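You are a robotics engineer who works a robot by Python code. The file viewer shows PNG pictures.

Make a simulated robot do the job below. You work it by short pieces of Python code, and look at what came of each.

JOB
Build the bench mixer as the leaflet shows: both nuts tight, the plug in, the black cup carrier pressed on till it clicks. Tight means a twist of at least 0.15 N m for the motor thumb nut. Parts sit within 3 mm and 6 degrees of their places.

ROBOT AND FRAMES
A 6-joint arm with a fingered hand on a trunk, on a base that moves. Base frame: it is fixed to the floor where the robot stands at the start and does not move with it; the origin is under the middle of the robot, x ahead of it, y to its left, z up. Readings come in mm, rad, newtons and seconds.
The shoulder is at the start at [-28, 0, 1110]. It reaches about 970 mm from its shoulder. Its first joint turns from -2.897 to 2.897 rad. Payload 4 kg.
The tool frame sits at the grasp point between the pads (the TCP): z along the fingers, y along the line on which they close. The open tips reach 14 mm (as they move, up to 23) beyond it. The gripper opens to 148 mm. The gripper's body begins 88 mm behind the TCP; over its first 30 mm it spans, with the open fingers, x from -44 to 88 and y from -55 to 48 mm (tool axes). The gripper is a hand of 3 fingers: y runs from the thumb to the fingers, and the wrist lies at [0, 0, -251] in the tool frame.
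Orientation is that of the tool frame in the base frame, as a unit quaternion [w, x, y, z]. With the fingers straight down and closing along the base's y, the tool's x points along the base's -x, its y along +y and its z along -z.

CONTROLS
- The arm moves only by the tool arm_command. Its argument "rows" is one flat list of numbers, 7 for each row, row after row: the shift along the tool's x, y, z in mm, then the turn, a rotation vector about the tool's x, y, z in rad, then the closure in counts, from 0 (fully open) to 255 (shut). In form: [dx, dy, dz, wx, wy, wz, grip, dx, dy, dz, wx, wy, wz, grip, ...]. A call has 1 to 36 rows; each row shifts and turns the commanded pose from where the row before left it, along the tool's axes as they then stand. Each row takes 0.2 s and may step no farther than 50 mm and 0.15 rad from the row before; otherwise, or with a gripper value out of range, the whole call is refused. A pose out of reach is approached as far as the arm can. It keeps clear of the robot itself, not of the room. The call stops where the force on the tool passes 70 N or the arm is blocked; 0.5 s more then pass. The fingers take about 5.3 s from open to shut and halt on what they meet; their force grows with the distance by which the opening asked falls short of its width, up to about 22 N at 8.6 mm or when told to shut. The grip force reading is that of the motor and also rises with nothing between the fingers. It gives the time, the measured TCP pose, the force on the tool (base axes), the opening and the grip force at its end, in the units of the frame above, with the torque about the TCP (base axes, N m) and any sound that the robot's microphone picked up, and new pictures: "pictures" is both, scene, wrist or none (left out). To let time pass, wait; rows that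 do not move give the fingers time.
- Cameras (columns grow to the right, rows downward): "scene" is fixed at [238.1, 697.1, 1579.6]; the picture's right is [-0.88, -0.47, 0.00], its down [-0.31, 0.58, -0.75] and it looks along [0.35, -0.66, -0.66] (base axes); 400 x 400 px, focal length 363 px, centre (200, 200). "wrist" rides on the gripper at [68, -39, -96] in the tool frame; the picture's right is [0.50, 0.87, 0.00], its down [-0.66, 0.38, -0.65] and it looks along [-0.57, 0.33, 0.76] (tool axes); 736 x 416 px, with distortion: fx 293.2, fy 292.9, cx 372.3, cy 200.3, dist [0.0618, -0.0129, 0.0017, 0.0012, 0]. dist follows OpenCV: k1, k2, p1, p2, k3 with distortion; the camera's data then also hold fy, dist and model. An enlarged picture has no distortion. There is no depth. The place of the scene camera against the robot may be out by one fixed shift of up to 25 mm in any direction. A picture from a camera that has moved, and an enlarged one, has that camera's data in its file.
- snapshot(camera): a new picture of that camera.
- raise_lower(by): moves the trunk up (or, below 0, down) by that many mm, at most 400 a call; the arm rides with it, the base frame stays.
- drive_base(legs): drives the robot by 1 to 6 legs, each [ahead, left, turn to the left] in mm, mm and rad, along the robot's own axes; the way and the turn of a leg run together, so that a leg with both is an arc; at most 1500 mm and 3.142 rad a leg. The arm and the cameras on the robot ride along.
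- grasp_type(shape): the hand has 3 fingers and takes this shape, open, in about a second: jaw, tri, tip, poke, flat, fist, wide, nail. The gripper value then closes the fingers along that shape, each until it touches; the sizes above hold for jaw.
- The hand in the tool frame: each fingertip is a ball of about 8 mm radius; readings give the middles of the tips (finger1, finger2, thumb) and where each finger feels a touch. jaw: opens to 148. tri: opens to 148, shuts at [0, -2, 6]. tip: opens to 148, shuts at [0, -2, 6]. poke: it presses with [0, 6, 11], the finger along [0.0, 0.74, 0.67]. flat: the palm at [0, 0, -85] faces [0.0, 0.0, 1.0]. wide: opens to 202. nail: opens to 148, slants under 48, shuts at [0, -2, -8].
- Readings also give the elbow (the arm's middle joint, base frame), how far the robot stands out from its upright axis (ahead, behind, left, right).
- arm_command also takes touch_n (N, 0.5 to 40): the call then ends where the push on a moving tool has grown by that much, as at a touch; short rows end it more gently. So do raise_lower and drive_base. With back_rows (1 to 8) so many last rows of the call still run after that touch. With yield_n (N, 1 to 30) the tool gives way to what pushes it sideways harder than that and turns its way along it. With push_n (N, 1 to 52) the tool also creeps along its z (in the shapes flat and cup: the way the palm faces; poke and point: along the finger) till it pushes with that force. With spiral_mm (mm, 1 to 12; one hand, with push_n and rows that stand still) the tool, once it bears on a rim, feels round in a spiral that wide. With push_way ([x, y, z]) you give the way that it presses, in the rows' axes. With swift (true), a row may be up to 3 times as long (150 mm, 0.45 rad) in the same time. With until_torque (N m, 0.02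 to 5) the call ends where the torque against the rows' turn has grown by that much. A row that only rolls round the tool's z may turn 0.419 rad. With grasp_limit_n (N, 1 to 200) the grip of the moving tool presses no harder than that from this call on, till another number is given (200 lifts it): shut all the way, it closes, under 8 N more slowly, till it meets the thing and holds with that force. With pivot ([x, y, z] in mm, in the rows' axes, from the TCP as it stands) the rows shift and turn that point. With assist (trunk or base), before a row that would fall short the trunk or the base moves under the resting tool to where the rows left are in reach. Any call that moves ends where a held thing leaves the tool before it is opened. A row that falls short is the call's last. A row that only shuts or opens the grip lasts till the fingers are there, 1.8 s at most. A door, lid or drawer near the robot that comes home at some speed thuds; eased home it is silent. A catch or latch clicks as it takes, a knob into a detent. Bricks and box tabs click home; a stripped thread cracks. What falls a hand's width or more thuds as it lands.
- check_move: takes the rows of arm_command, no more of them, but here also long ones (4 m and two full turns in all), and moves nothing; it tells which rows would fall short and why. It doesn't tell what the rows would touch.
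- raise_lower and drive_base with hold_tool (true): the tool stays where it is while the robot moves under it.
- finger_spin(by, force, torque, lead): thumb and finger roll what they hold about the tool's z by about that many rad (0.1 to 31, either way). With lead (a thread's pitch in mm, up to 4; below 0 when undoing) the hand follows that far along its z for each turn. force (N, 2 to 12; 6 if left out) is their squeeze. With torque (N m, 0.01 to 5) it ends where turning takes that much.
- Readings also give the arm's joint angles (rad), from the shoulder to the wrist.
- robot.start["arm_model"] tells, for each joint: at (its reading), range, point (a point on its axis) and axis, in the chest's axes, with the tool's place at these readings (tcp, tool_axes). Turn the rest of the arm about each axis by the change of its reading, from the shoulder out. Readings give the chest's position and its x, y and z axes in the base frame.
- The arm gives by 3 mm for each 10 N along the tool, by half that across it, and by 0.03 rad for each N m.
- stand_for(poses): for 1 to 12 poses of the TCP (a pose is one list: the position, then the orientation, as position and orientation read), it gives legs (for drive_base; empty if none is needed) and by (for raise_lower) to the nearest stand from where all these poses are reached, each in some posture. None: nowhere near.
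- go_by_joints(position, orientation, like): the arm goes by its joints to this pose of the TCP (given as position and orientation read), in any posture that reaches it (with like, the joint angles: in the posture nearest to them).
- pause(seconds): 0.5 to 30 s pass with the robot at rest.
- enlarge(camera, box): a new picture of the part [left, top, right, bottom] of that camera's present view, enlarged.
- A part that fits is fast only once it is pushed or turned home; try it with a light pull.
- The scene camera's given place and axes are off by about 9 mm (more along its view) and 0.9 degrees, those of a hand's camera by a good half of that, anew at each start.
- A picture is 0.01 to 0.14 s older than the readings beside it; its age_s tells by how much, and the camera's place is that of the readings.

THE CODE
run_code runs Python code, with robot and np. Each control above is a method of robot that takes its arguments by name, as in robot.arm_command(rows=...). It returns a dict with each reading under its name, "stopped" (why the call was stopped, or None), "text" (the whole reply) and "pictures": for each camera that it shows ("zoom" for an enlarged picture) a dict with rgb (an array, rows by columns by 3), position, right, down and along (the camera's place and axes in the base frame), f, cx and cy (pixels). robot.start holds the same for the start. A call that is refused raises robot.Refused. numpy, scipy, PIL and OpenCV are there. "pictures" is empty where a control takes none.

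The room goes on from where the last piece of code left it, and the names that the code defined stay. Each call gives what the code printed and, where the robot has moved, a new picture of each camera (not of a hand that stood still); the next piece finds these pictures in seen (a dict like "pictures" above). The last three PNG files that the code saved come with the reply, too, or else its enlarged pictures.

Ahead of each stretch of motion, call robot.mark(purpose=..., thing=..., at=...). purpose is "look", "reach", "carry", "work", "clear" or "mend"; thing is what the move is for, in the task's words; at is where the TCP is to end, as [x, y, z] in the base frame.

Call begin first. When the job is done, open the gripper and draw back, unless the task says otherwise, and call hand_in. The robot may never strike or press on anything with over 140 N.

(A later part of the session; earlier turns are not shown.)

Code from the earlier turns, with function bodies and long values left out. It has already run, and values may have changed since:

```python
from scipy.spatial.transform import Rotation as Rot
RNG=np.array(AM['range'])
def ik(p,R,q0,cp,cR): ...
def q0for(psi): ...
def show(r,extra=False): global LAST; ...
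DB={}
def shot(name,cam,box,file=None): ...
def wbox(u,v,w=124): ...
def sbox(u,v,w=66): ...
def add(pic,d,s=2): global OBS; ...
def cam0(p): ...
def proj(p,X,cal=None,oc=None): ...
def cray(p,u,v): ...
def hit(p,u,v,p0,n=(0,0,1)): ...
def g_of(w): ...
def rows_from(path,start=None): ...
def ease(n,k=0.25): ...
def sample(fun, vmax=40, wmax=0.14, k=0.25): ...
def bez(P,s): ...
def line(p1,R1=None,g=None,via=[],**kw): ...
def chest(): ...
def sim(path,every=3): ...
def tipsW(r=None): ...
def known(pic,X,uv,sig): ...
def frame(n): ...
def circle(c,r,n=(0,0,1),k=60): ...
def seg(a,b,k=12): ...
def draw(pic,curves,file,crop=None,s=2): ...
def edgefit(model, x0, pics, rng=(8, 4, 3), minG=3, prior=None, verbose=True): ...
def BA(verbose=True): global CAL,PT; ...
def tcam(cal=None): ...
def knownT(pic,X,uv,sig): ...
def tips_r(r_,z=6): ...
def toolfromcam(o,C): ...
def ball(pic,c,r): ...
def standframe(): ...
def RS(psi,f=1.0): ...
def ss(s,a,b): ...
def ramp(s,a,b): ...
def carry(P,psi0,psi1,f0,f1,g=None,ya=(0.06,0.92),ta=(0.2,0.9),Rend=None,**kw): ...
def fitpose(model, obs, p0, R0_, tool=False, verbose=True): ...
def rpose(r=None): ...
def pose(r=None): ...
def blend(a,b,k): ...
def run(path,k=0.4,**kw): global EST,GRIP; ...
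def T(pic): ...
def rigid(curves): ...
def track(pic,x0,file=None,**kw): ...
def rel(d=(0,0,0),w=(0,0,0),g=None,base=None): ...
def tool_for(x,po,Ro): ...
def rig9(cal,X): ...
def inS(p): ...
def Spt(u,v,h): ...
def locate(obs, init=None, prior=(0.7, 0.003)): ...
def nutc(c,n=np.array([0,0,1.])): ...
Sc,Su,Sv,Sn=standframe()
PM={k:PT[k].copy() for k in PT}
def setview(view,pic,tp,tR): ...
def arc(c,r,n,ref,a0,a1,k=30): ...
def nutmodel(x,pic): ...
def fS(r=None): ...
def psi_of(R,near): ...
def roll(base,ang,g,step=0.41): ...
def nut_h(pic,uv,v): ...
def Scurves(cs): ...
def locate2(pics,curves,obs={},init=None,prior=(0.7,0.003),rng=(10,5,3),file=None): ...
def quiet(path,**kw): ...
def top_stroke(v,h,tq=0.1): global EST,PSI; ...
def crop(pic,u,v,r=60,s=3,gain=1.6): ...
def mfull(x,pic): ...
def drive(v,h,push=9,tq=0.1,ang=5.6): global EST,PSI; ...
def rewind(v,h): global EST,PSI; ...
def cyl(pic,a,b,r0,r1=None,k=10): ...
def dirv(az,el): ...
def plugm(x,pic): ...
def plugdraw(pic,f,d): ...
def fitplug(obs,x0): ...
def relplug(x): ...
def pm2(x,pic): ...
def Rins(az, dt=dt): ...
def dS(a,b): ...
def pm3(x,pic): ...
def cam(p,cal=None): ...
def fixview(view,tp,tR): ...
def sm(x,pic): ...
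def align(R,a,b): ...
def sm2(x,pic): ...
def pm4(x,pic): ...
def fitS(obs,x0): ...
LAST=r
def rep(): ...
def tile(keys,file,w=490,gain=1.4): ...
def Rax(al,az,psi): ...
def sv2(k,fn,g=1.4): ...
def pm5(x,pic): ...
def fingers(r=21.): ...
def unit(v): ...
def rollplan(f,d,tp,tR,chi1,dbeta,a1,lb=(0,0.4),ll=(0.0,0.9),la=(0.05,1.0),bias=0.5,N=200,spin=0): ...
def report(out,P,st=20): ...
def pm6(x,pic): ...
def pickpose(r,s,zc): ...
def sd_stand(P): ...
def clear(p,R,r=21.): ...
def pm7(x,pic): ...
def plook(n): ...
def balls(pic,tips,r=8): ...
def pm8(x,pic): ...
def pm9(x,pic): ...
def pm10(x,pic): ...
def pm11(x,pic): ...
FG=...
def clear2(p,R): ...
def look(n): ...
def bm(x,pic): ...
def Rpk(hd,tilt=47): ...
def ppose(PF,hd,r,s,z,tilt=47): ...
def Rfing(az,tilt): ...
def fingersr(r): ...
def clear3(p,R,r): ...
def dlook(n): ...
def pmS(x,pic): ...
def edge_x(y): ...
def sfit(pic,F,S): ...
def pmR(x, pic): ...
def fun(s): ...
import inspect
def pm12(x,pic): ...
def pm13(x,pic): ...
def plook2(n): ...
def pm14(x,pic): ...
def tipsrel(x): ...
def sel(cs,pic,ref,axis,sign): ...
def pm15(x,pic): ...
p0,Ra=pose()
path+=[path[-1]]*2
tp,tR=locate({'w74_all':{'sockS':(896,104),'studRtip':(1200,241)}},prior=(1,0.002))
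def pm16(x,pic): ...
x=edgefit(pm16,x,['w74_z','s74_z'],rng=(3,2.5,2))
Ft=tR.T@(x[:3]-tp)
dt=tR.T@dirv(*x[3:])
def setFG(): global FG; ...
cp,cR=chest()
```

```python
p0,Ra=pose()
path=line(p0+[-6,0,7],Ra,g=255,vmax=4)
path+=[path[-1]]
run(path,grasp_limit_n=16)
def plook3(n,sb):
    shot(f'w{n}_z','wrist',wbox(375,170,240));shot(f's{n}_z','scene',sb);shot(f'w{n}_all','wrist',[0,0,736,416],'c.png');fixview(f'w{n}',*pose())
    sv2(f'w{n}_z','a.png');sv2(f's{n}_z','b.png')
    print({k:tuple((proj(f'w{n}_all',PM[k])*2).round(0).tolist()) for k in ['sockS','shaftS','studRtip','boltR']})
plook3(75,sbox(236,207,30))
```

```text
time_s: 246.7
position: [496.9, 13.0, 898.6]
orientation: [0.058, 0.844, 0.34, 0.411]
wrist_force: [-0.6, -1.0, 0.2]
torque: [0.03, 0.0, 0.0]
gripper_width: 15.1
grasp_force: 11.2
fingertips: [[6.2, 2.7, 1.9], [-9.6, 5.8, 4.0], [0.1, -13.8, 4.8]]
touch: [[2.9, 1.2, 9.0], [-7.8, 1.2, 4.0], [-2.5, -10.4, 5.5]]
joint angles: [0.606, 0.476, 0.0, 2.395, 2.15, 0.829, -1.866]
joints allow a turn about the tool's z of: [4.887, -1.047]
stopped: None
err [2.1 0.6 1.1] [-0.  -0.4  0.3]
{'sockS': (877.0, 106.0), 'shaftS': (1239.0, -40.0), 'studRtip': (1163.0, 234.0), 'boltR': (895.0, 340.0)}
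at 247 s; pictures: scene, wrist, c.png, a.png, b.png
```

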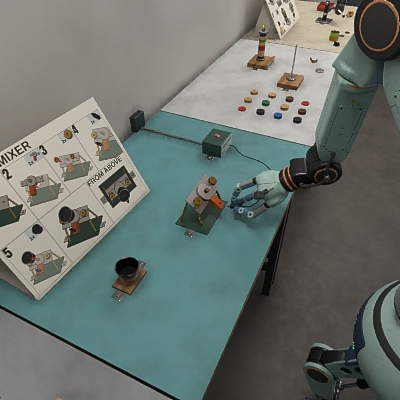

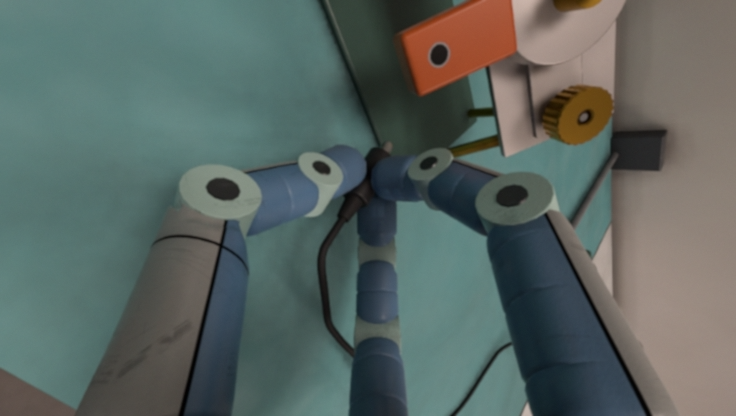

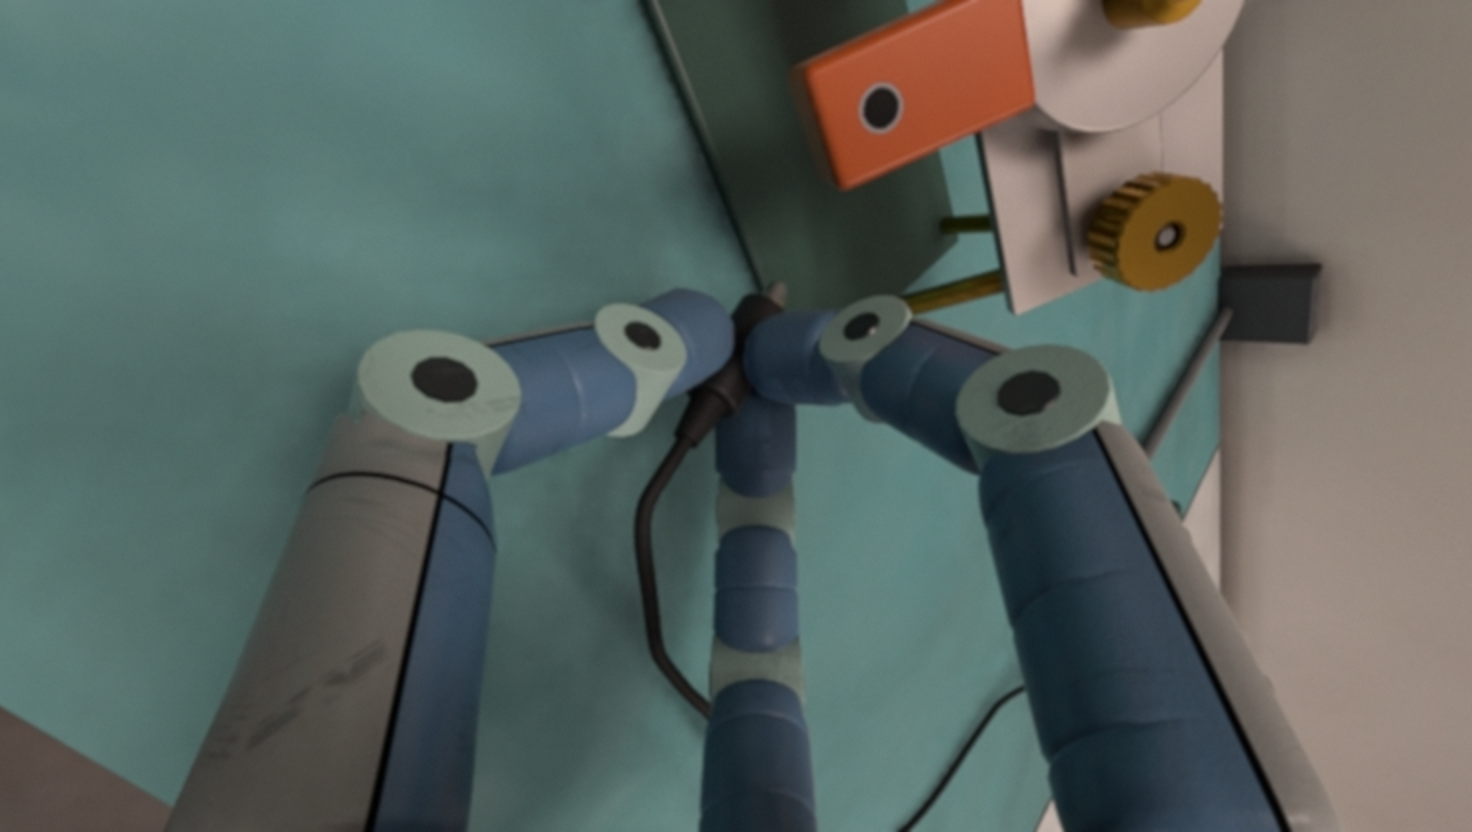

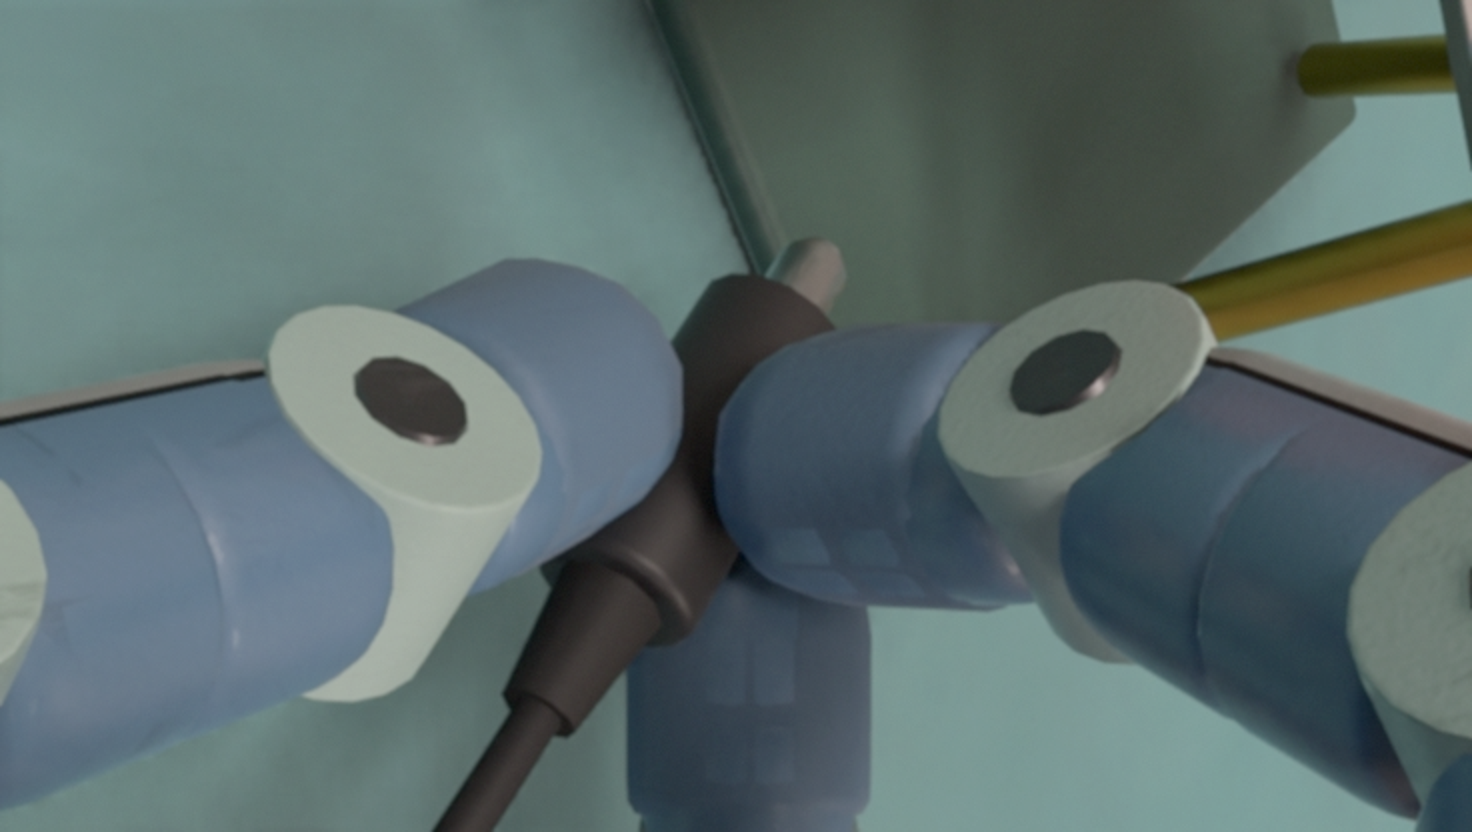

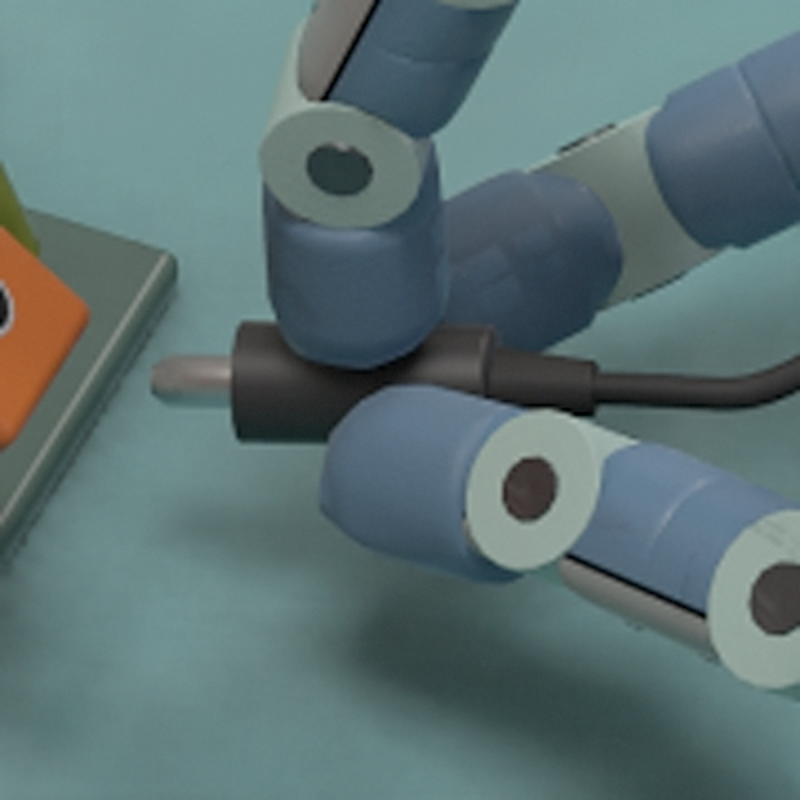

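```python
tp,tR=locate({'w75_all':{'sockS':(881,107),'studRtip':(1167,235)}},prior=(1,0.002))
fixview('w75',tp,tR);EST=(tp,tR);print(tp)
x=fitplug({'w75_z':{'tip':(819,262),'R':(618,594),'S':(540,716)},'s75_z':{'tip':(151,381),'F':(236,381),'R':(490,386),'S':(595,388)}},np.r_[514,18,887,np.radians(16),-0.15])
print(x[:3],np.degrees(x[3:]))
x=edgefit(pm16,x,['w75_z','s75_z'],rng=(3,2.5,2))
print(x[:3],np.degrees(x[3:]))
tipsrel(x)
Ft=tR.T@(x[:3]-tp);dt=tR.T@dirv(*x[3:]);print(Ft,dt,np.degrees(np.arccos(dt[2])))
draw('w75_z',plugdraw('w75_z',x[:3],dirv(*x[3:])),'a.png',crop=(300,120,1000,780))
draw('s75_z',plugdraw('s75_z',x[:3],dirv(*x[3:]))+balls('s75_z',LAST['fingertips']),'b.png')
setFG()
R1=Rins(-148,dt);p1=Spt(50.3,1,16.85+8.7+4.5)-R1@Ft
p0,Ra=pose();w=Rot.from_matrix(Ra.T@R1).as_rotvec()
path=sample(lambda s:(bez([p0,p0+[-18,4,28],p1+Sn*32,p1],s),Ra@Rot.from_rotvec(w*ss(s,0.0,0.9)).as_matrix(),255),vmax=14,wmax=0.10)
print(len(path));sim(path,2)
for p,R,g in path: print(p.round(0),clear2(p,R),inS(p+R@(Ft+8.7*dt)).round(0))
print(robot.check_move(rows=rows_from(path))['text'])
```

```text
loc [-0.13  0.33 -0.62] [-0.   0.1  0.1] [-0.1 -0.1 -0.2 -0.  -0.1  0.3 -0.6 -0.   0.1  0. ]
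[495.509  12.971 897.297]
[ 0.1 -0.6 -2.3  1.3  0.4 -0.7  1.  -0.5  0.1  0.  -0.1 -0.7 -2.2 -1.1]
[513.261  18.799 885.749] [ 13.808 -11.216]
fit [512.536  19.652 886.863   0.285  -0.146] n 126 med 0.7 inl 0.62
[512.536  19.652 886.863] [16.34  -8.352]
-14.3 -1.1 12.3 [501.   15.1 901.1]
-19.5 -11.4 0.9 [497.4   3.3 890.6]
-18.7 10.4 -0.6 [491.8  24.4 889. ]
-10.3 -1.6 5.4 [504.   15.5 893.7]
-19.7 -6.5 0.3 [495.7   7.9 890. ]
-18.6 6.2 -1.4 [493.   20.3 888.1]
[ 4.673 -0.069 20.532] [0.488 0.233 0.842] 32.699043679555
15
0 [494.  14. 901.] [ 0.61  0.46  0.    2.4   2.15  0.82 -1.85] 0.0 0.17 0.01
2 [489.  18. 915.] [ 0.58  0.38  0.    2.4   2.05  0.69 -1.63] 0.0 0.17 0.15
4 [488.  23. 928.] [ 0.53  0.29  0.    2.34  1.78  0.52 -1.15] 0.0 0.22 0.26
6 [489.  28. 938.] [ 0.49  0.26  0.    2.26  1.32  0.46 -0.51] 0.0 0.31 0.33
8 [491.  33. 946.] [0.46 0.26 0.   2.15 0.89 0.53 0.09] 0.0 0.41 0.28
10 [496.  38. 953.] [0.44 0.3  0.   2.03 0.63 0.67 0.5 ] 0.0 0.53 0.18
12 [504.  44. 956.] [0.42 0.36 0.   1.91 0.52 0.83 0.77] 0.0 0.66 0.11
14 [513.  46. 949.] [0.41 0.39 0.   1.88 0.52 0.83 0.79] 0.0 0.69 0.01
[494.  14. 901.] ([21.4, 39.2, 30.0], 'plug', 21.6) [ 75. -28.  -2.]
[491.  15. 907.] ([23.1, 37.6, 28.5], 'plug', 19.8) [ 74. -27.   5.]
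[489.  18. 915.] ([24.5, 36.0, 27.3], 'plug', 17.3) [ 72. -25.  11.]
[488.  20. 922.] ([25.4, 35.0, 26.9], 'plug', 14.5) [ 71. -23.  16.]
[488.  23. 928.] ([26.5, 34.6, 27.4], 'plug', 12.5) [ 69. -21.  20.]
[488.  25. 933.] ([27.8, 34.5, 28.5], 'plug', 11.5) [ 67. -19.  24.]
[489.  28. 938.] ([29.2, 34.8, 30.1], 'plug', 11.4) [ 65. -17.  27.]
[490.  30. 942.] ([30.6, 35.3, 31.8], 'plug', 12.0) [ 64. -15.  29.]
[491.  33. 946.] ([31.9, 35.9, 33.5], 'plug', 13.1) [ 62. -12.  31.]
[493.  35. 950.] ([32.8, 36.6, 35.2], 'plug', 14.5) [ 60. -10.  33.]
[496.  38. 953.] ([33.2, 37.1, 36.4], 'plug', 15.7) [58. -7. 34.]
[499.  41. 955.] ([32.3, 36.9, 36.5], 'plug', 15.9) [56. -4. 34.]
[504.  44. 956.] ([27.4, 34.6, 33.8], 'plug', 13.4) [53. -1. 32.]
[510.  46. 952.] ([21.2, 27.9, 27.0], 'plug', 6.7) [51.  1. 25.]
[513.  46. 949.] ([17.3, 24.0, 23.1], 'plug', 2.8) [50.  1. 21.]
every row is in reach
fingertips at the last pose, as now bent (base frame): [[519.0, 43.0, 948.0], [504.0, 41.0, 943.0], [513.0, 61.0, 949.0]]
at 247 s; pictures: scene, wrist, a.png, b.png
```

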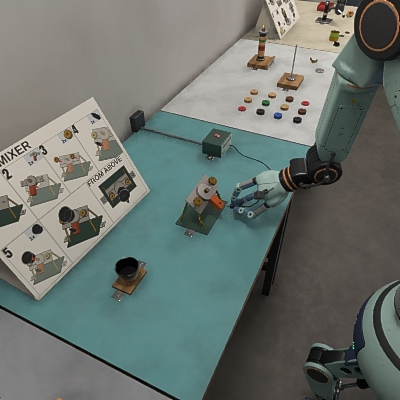

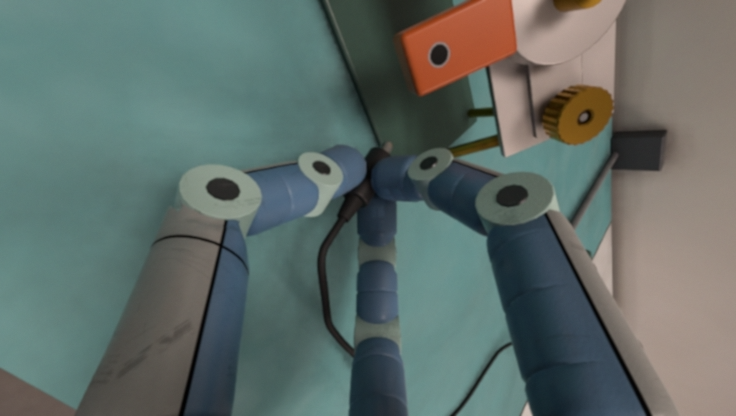

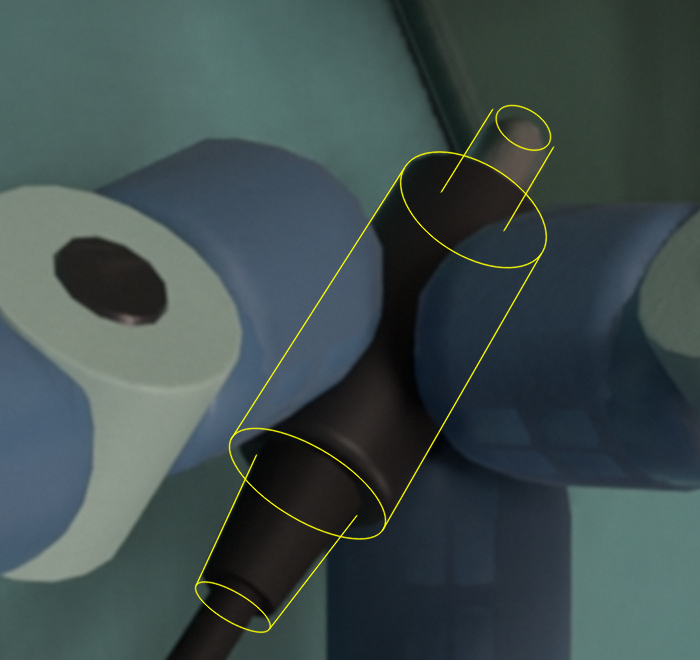

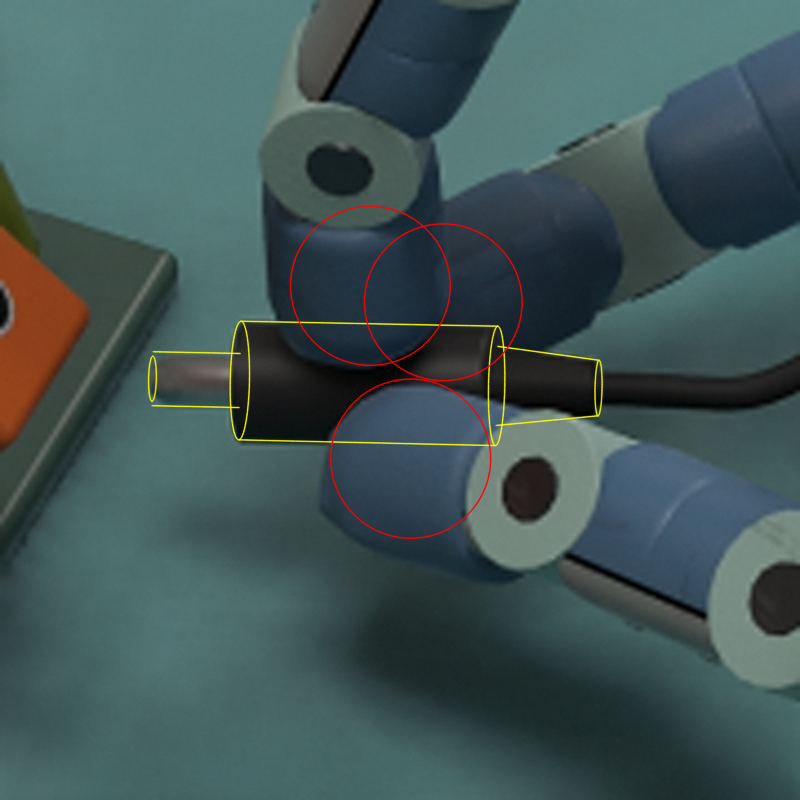

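```python
x=np.r_[513.0,19.1,886.15,np.radians(14.7),np.radians(-10.2)]
Ft=tR.T@(x[:3]-tp);dt=tR.T@dirv(*x[3:]);print(Ft,dt)
R1=Rins(-148,dt);p1=Spt(50.3,1,16.85+8.7+5)-R1@Ft
p0,Ra=pose();w=Rot.from_matrix(Ra.T@R1).as_rotvec()
path=sample(lambda s:(bez([p0,p0+[-18,4,28],p1+Sn*30,p1],s),Ra@Rot.from_rotvec(w*ss(s,0.0,0.9)).as_matrix(),255),vmax=11,wmax=0.085)
robot.mark(purpose='carry',thing='plug',at=[float(v) for v in p1])
run(path)
look(76)
```

```text
[ 4.064  0.328 21.24 ] [0.45  0.244 0.859]
time_s: 250.5
position: [512.2, 45.0, 950.8]
orientation: [-0.137, 0.988, 0.029, 0.072]
wrist_force: [0.0, -0.1, -0.3]
torque: [0.03, -0.01, 0.0]
gripper_width: 14.0
grasp_force: 11.4
fingertips: [[6.2, 2.7, 1.9], [-9.4, 8.3, 4.6], [0.1, -13.8, 4.8]]
touch: [[2.6, 0.8, 9.5], [-6.7, 3.8, 4.4], [-2.1, -8.9, 5.1]]
joint angles: [0.403, 0.368, 0.0, 1.902, 0.527, 0.792, 0.728]
joints allow a turn about the tool's z of: [2.269, -3.665]
stopped: None
err [ 0.  -1.3  1.2] [-1.6  3.9  1.9]
{'sockS': (641.0, 348.0), 'shaftS': (750.0, 214.0), 'studRtip': (1075.0, 334.0), 'studLtip': (509.0, -84.0), 'boltR': (1083.0, 320.0), 'plateBR': (1014.0, 399.0), 'baseR': (903.0, 437.0)}
at 250 s; pictures: scene, wrist, c.png, a.png, b.png
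```

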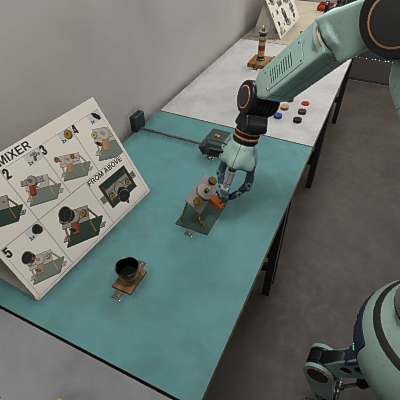

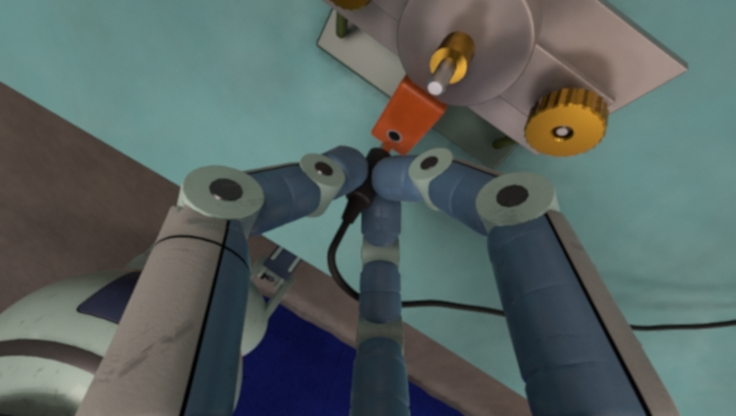

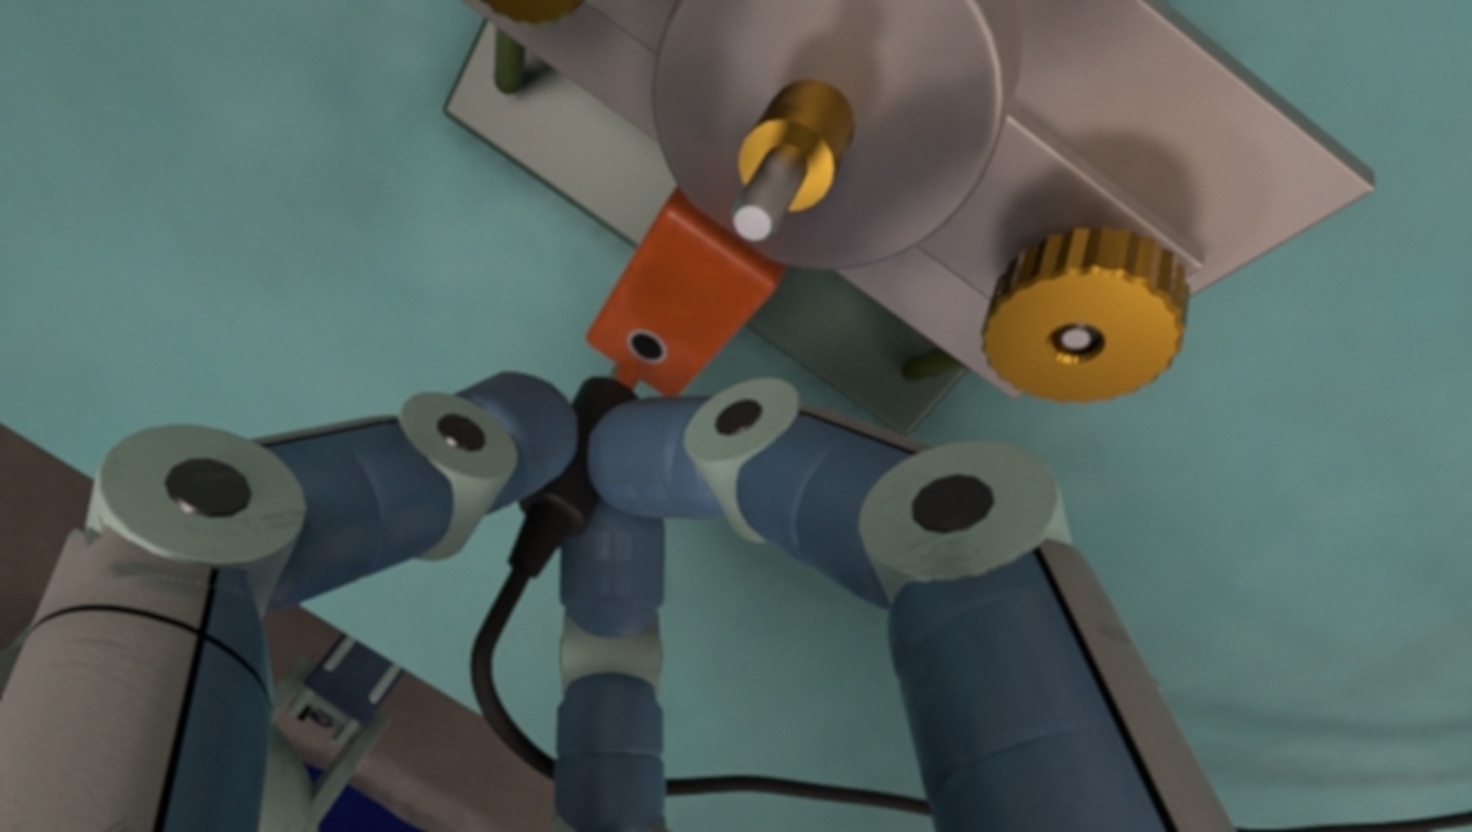

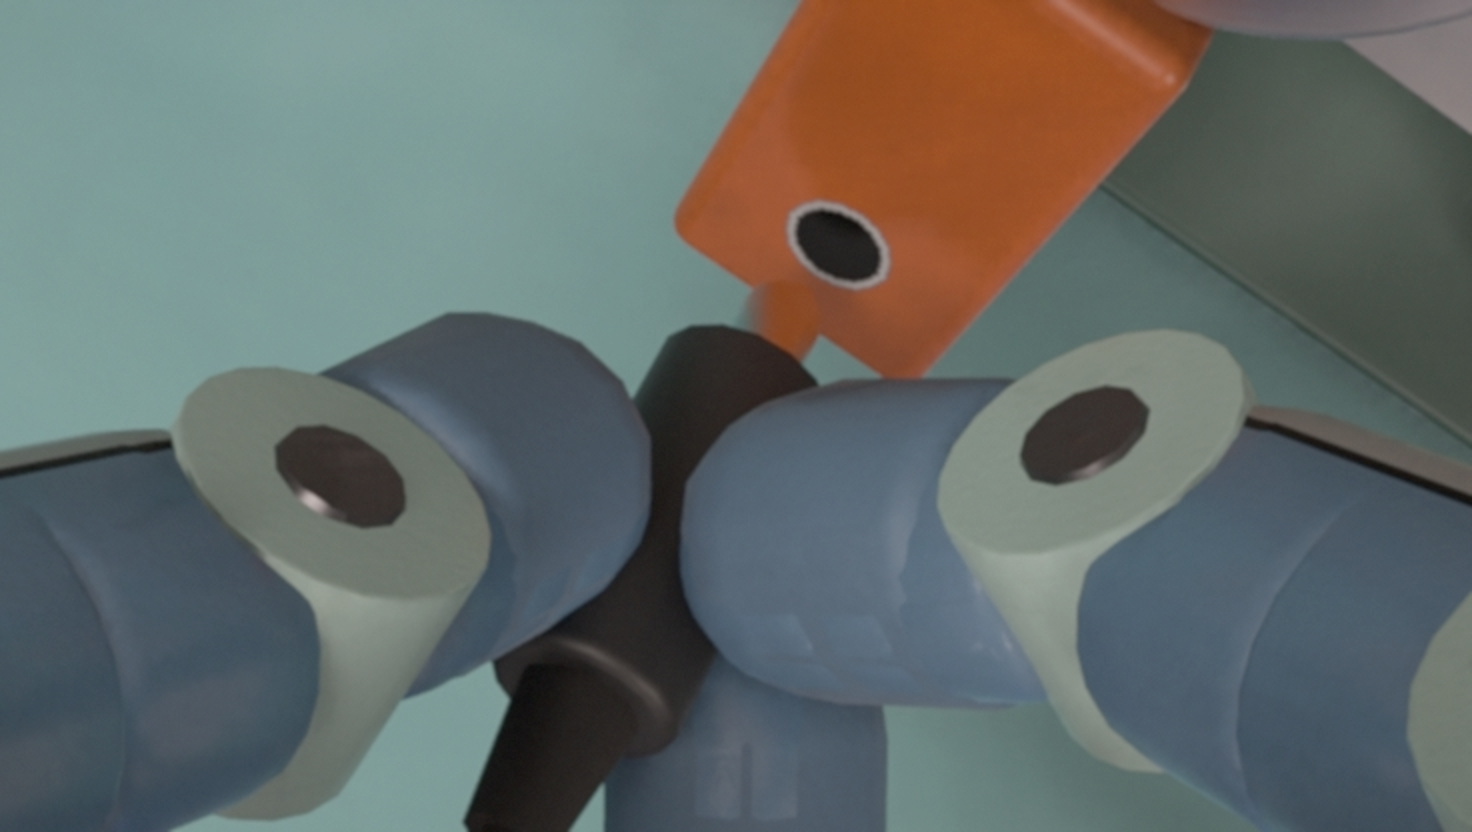

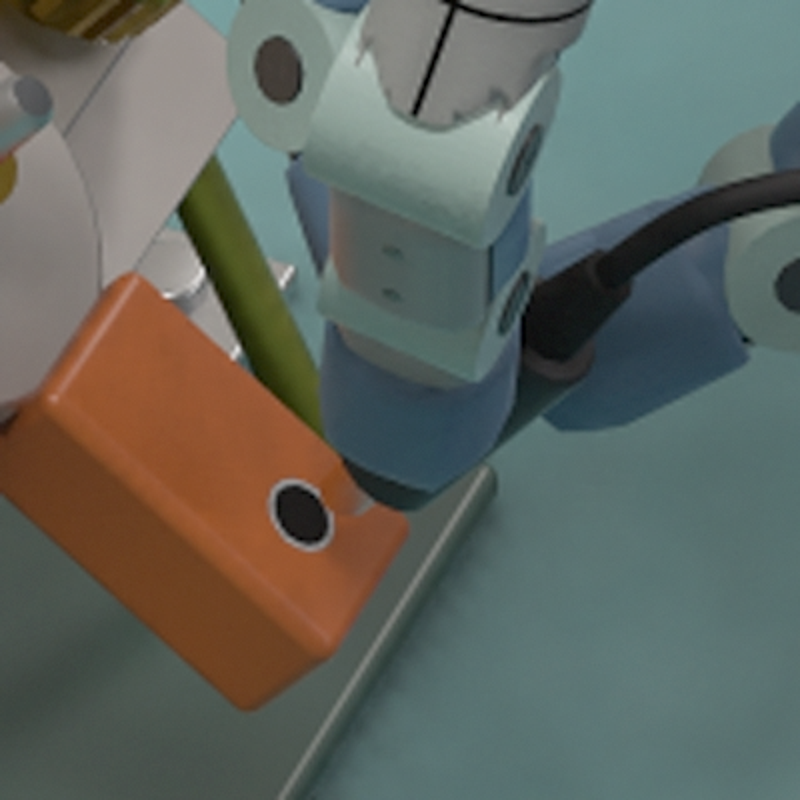

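```python
shot('w76_y','wrist',wbox(375,170,240))
tp,tR=locate({'w76_all':{'sockS':(646,345),'shaftS':(752,222),'studRtip':(1076,338)}},prior=(1.5,0.003))
fixview('w76',tp,tR);EST=(tp,tR);print(tp)
x0=np.r_[inS(tp+tR@Ft),0,0]
x=fitS({'w76_z':{'tip':(787,308),'R':(588,700)},'s76_z':{'tip':(342,501),'R':(552,338),'S':(609,273)}},x0)
print(x,x0)
def pm17(x,pic):
    f=Spt(*x[:3]);d=dS(x[3],x[4]);ref=cam(DB[pic])[0]-f
    if DB[pic]['cam']=='scene': return sel(cyl(pic,f-0.5*d,f-3*d,5.9,k=5),pic,f-0.5*d,1,1)+sel(cyl(pic,f-13*d,f-24*d,5.9,k=14),pic,f-13*d,1,1)+cyl(pic,f-30*d,f-35.5*d,3.6,2.8,k=8)+[arc(f,5.8,d,ref,-60,60,14)]
    return sel(cyl(pic,f-1*d,f-7*d,5.9,k=10),pic,f-d,0,-1)+sel(cyl(pic,f-21*d,f-24.5*d,5.9,k=6),pic,f-21*d,0,1)+cyl(pic,f-30*d,f-35.5*d,3.6,2.8,k=10)+[arc(f,5.9,d,ref,-50,50,14),arc(f-36.5*d,2.7,d,ref,-60,60,8)]
x=edgefit(pm17,x,['w76_y','s76_z'],rng=(4,3,2))
print(x)
s_=edgefit(sm2,[50.3,1,16.85],['w76_y','s76_z'],rng=(3,2))
f=Spt(*x[:3]);d=dS(x[3],x[4]);sk=Spt(*s_);rep()
draw('w76_y',plugdraw('w76_y',f,d)+[circle(sk,3.2,Sn),(np.array([sk,sk+50*Sn]),(255,0,0))],'a.png',crop=(300,120,1000,780))
draw('s76_z',plugdraw('s76_z',f,d)+[circle(sk,3.2,Sn),(np.array([sk,sk+50*Sn]),(255,0,0))],'b.png')
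sv2('w76_y','c.png')
```

```text
loc [0.54 0.8  0.41] [-0.1  0.9 -0.8] [-0.8  1.7  0.2 -0.5 -0.3  0.6  0.4  0.5  0.3 -0.   0.3 -0.3]
[512.72   46.559 950.497]
[ 1.7  0.7 -0.9  3.9 -2.2  3.8 -3.6 -2.9 -0.5  2.7]
[51.536  0.868 29.712  0.03   0.057] [49.375  1.268 30.955  0.     0.   ]
fit [50.768  1.236 29.804  0.017  0.05 ] n 94 med 0.46 inl 0.81
[50.768  1.236 29.804  0.017  0.05 ]
fit [50.221  0.762 16.232] n 61 med 0.36 inl 0.84
tip [50.919  1.669 21.116] sock [50.221  0.762 16.232] angle 3.018000224793618
in tool [ 3.343  0.804 22.827] [0.436 0.197 0.878]
[39.3 -6.2 46. ] -16.8 0.6 13.0
[ 55.1 -11.   49.4] -20.1 12.1 1.2
[44.1 10.4 50.3] -20.1 -12.0 0.8
[45.6 -2.4 41.6] -12.0 0.3 5.8
[52.  -6.7 49.4] -20.0 6.9 1.9
[46.7  5.8 49.8] -19.8 -6.6 0.6
at 250 s; pictures: a.png, b.png, c.png
```

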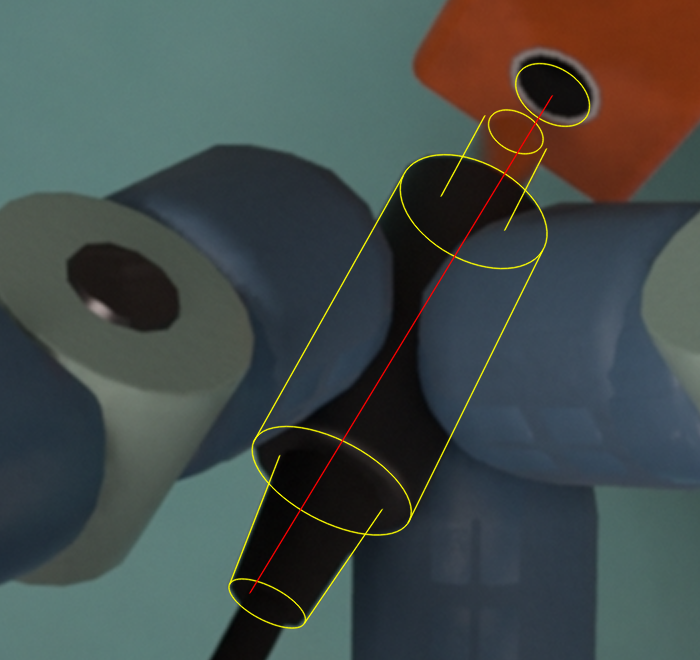

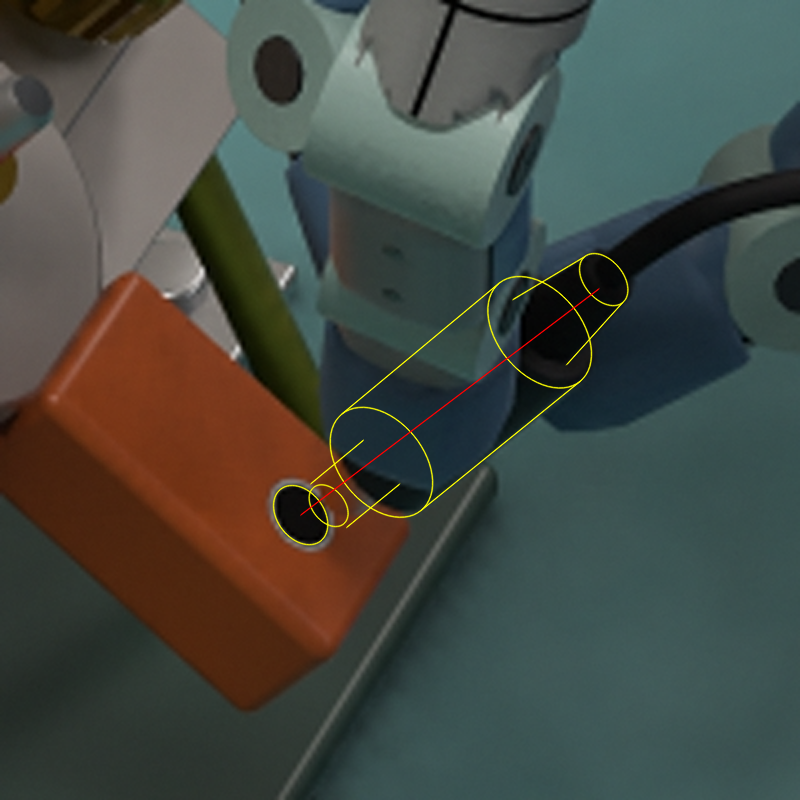

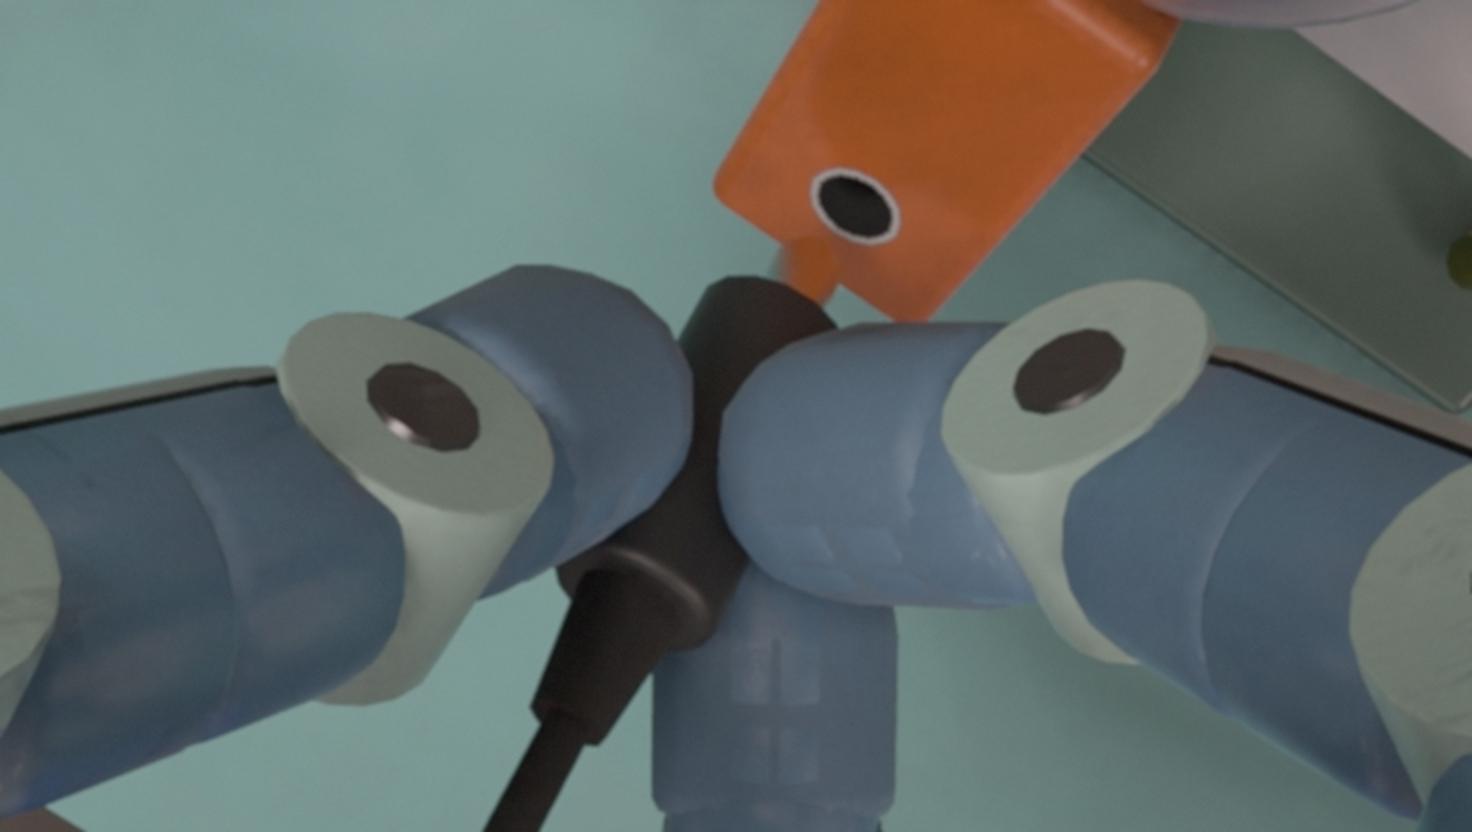

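```python
Ft=tR.T@(f-tp);dt=tR.T@d
R1=align(tR,dt,-Sn)
tipT=Ft+8.7*dt
def tippath(target,R1,n,g=255,first=0.5):
    p0,Ra=pose();t0=inS(p0+Ra@tipT);w=Rot.from_matrix(Ra.T@R1).as_rotvec();out=[]
    for s in np.arange(1,n+1)/n:
        a=min(1,s/first);R=Ra@Rot.from_rotvec(w*a).as_matrix()
        t=t0+(np.array(target)-t0)*[a,a,s];out.append((Spt(*t)-R@tipT,R,g))
    return out
path=tippath([50.3,0.9,14.8],R1,4)
robot.mark(purpose='work',thing='plug',at=[float(v) for v in Spt(50.3,0.9,16.85)-R1@Ft])
run(path,touch_n=3);print(fS())
def look2(n):
    shot(f'w{n}_y','wrist',wbox(375,170,240));shot(f's{n}_z','scene',sbox(224,199,30));shot(f'w{n}_all','wrist',[150,0,720,322],'c.png');fixview(f'w{n}',*pose());sv2(f'w{n}_y','a.png');sv2(f's{n}_z','b.png')
    print({k:tuple((proj(f'w{n}_all',PM[k])*2).round(0).tolist()) for k in['sockS','shaftS','studRtip']})
look2(77)
```

```text
time_s: 251.7
position: [516.4, 45.5, 946.1]
orientation: [-0.115, 0.99, 0.019, 0.084]
wrist_force: [0.0, 0.0, 0.5]
torque: [0.05, 0.02, -0.03]
gripper_width: 14.0
grasp_force: 10.8
fingertips: [[6.2, 2.7, 1.9], [-9.4, 8.3, 4.6], [0.1, -13.8, 4.8]]
touch: [[3.5, 1.2, 8.2], [-7.4, 2.6, 3.8], [-2.4, -9.2, 5.3]]
joint angles: [0.384, 0.358, 0.0, 1.932, 0.52, 0.719, 0.759]
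joints allow a turn about the tool's z of: [2.269, -3.665]
stopped: None
err [ 0.2 -1.9  0.4] [-2.9 -1.6  4.5]
(array([-0.3,  0. ,  0.4]), array([-0.024,  0.018, -0.054]))
{'sockS': (621.0, 372.0), 'shaftS': (731.0, 248.0), 'studRtip': (1058.0, 352.0)}
at 252 s; pictures: scene, wrist, c.png, a.png, b.png
```

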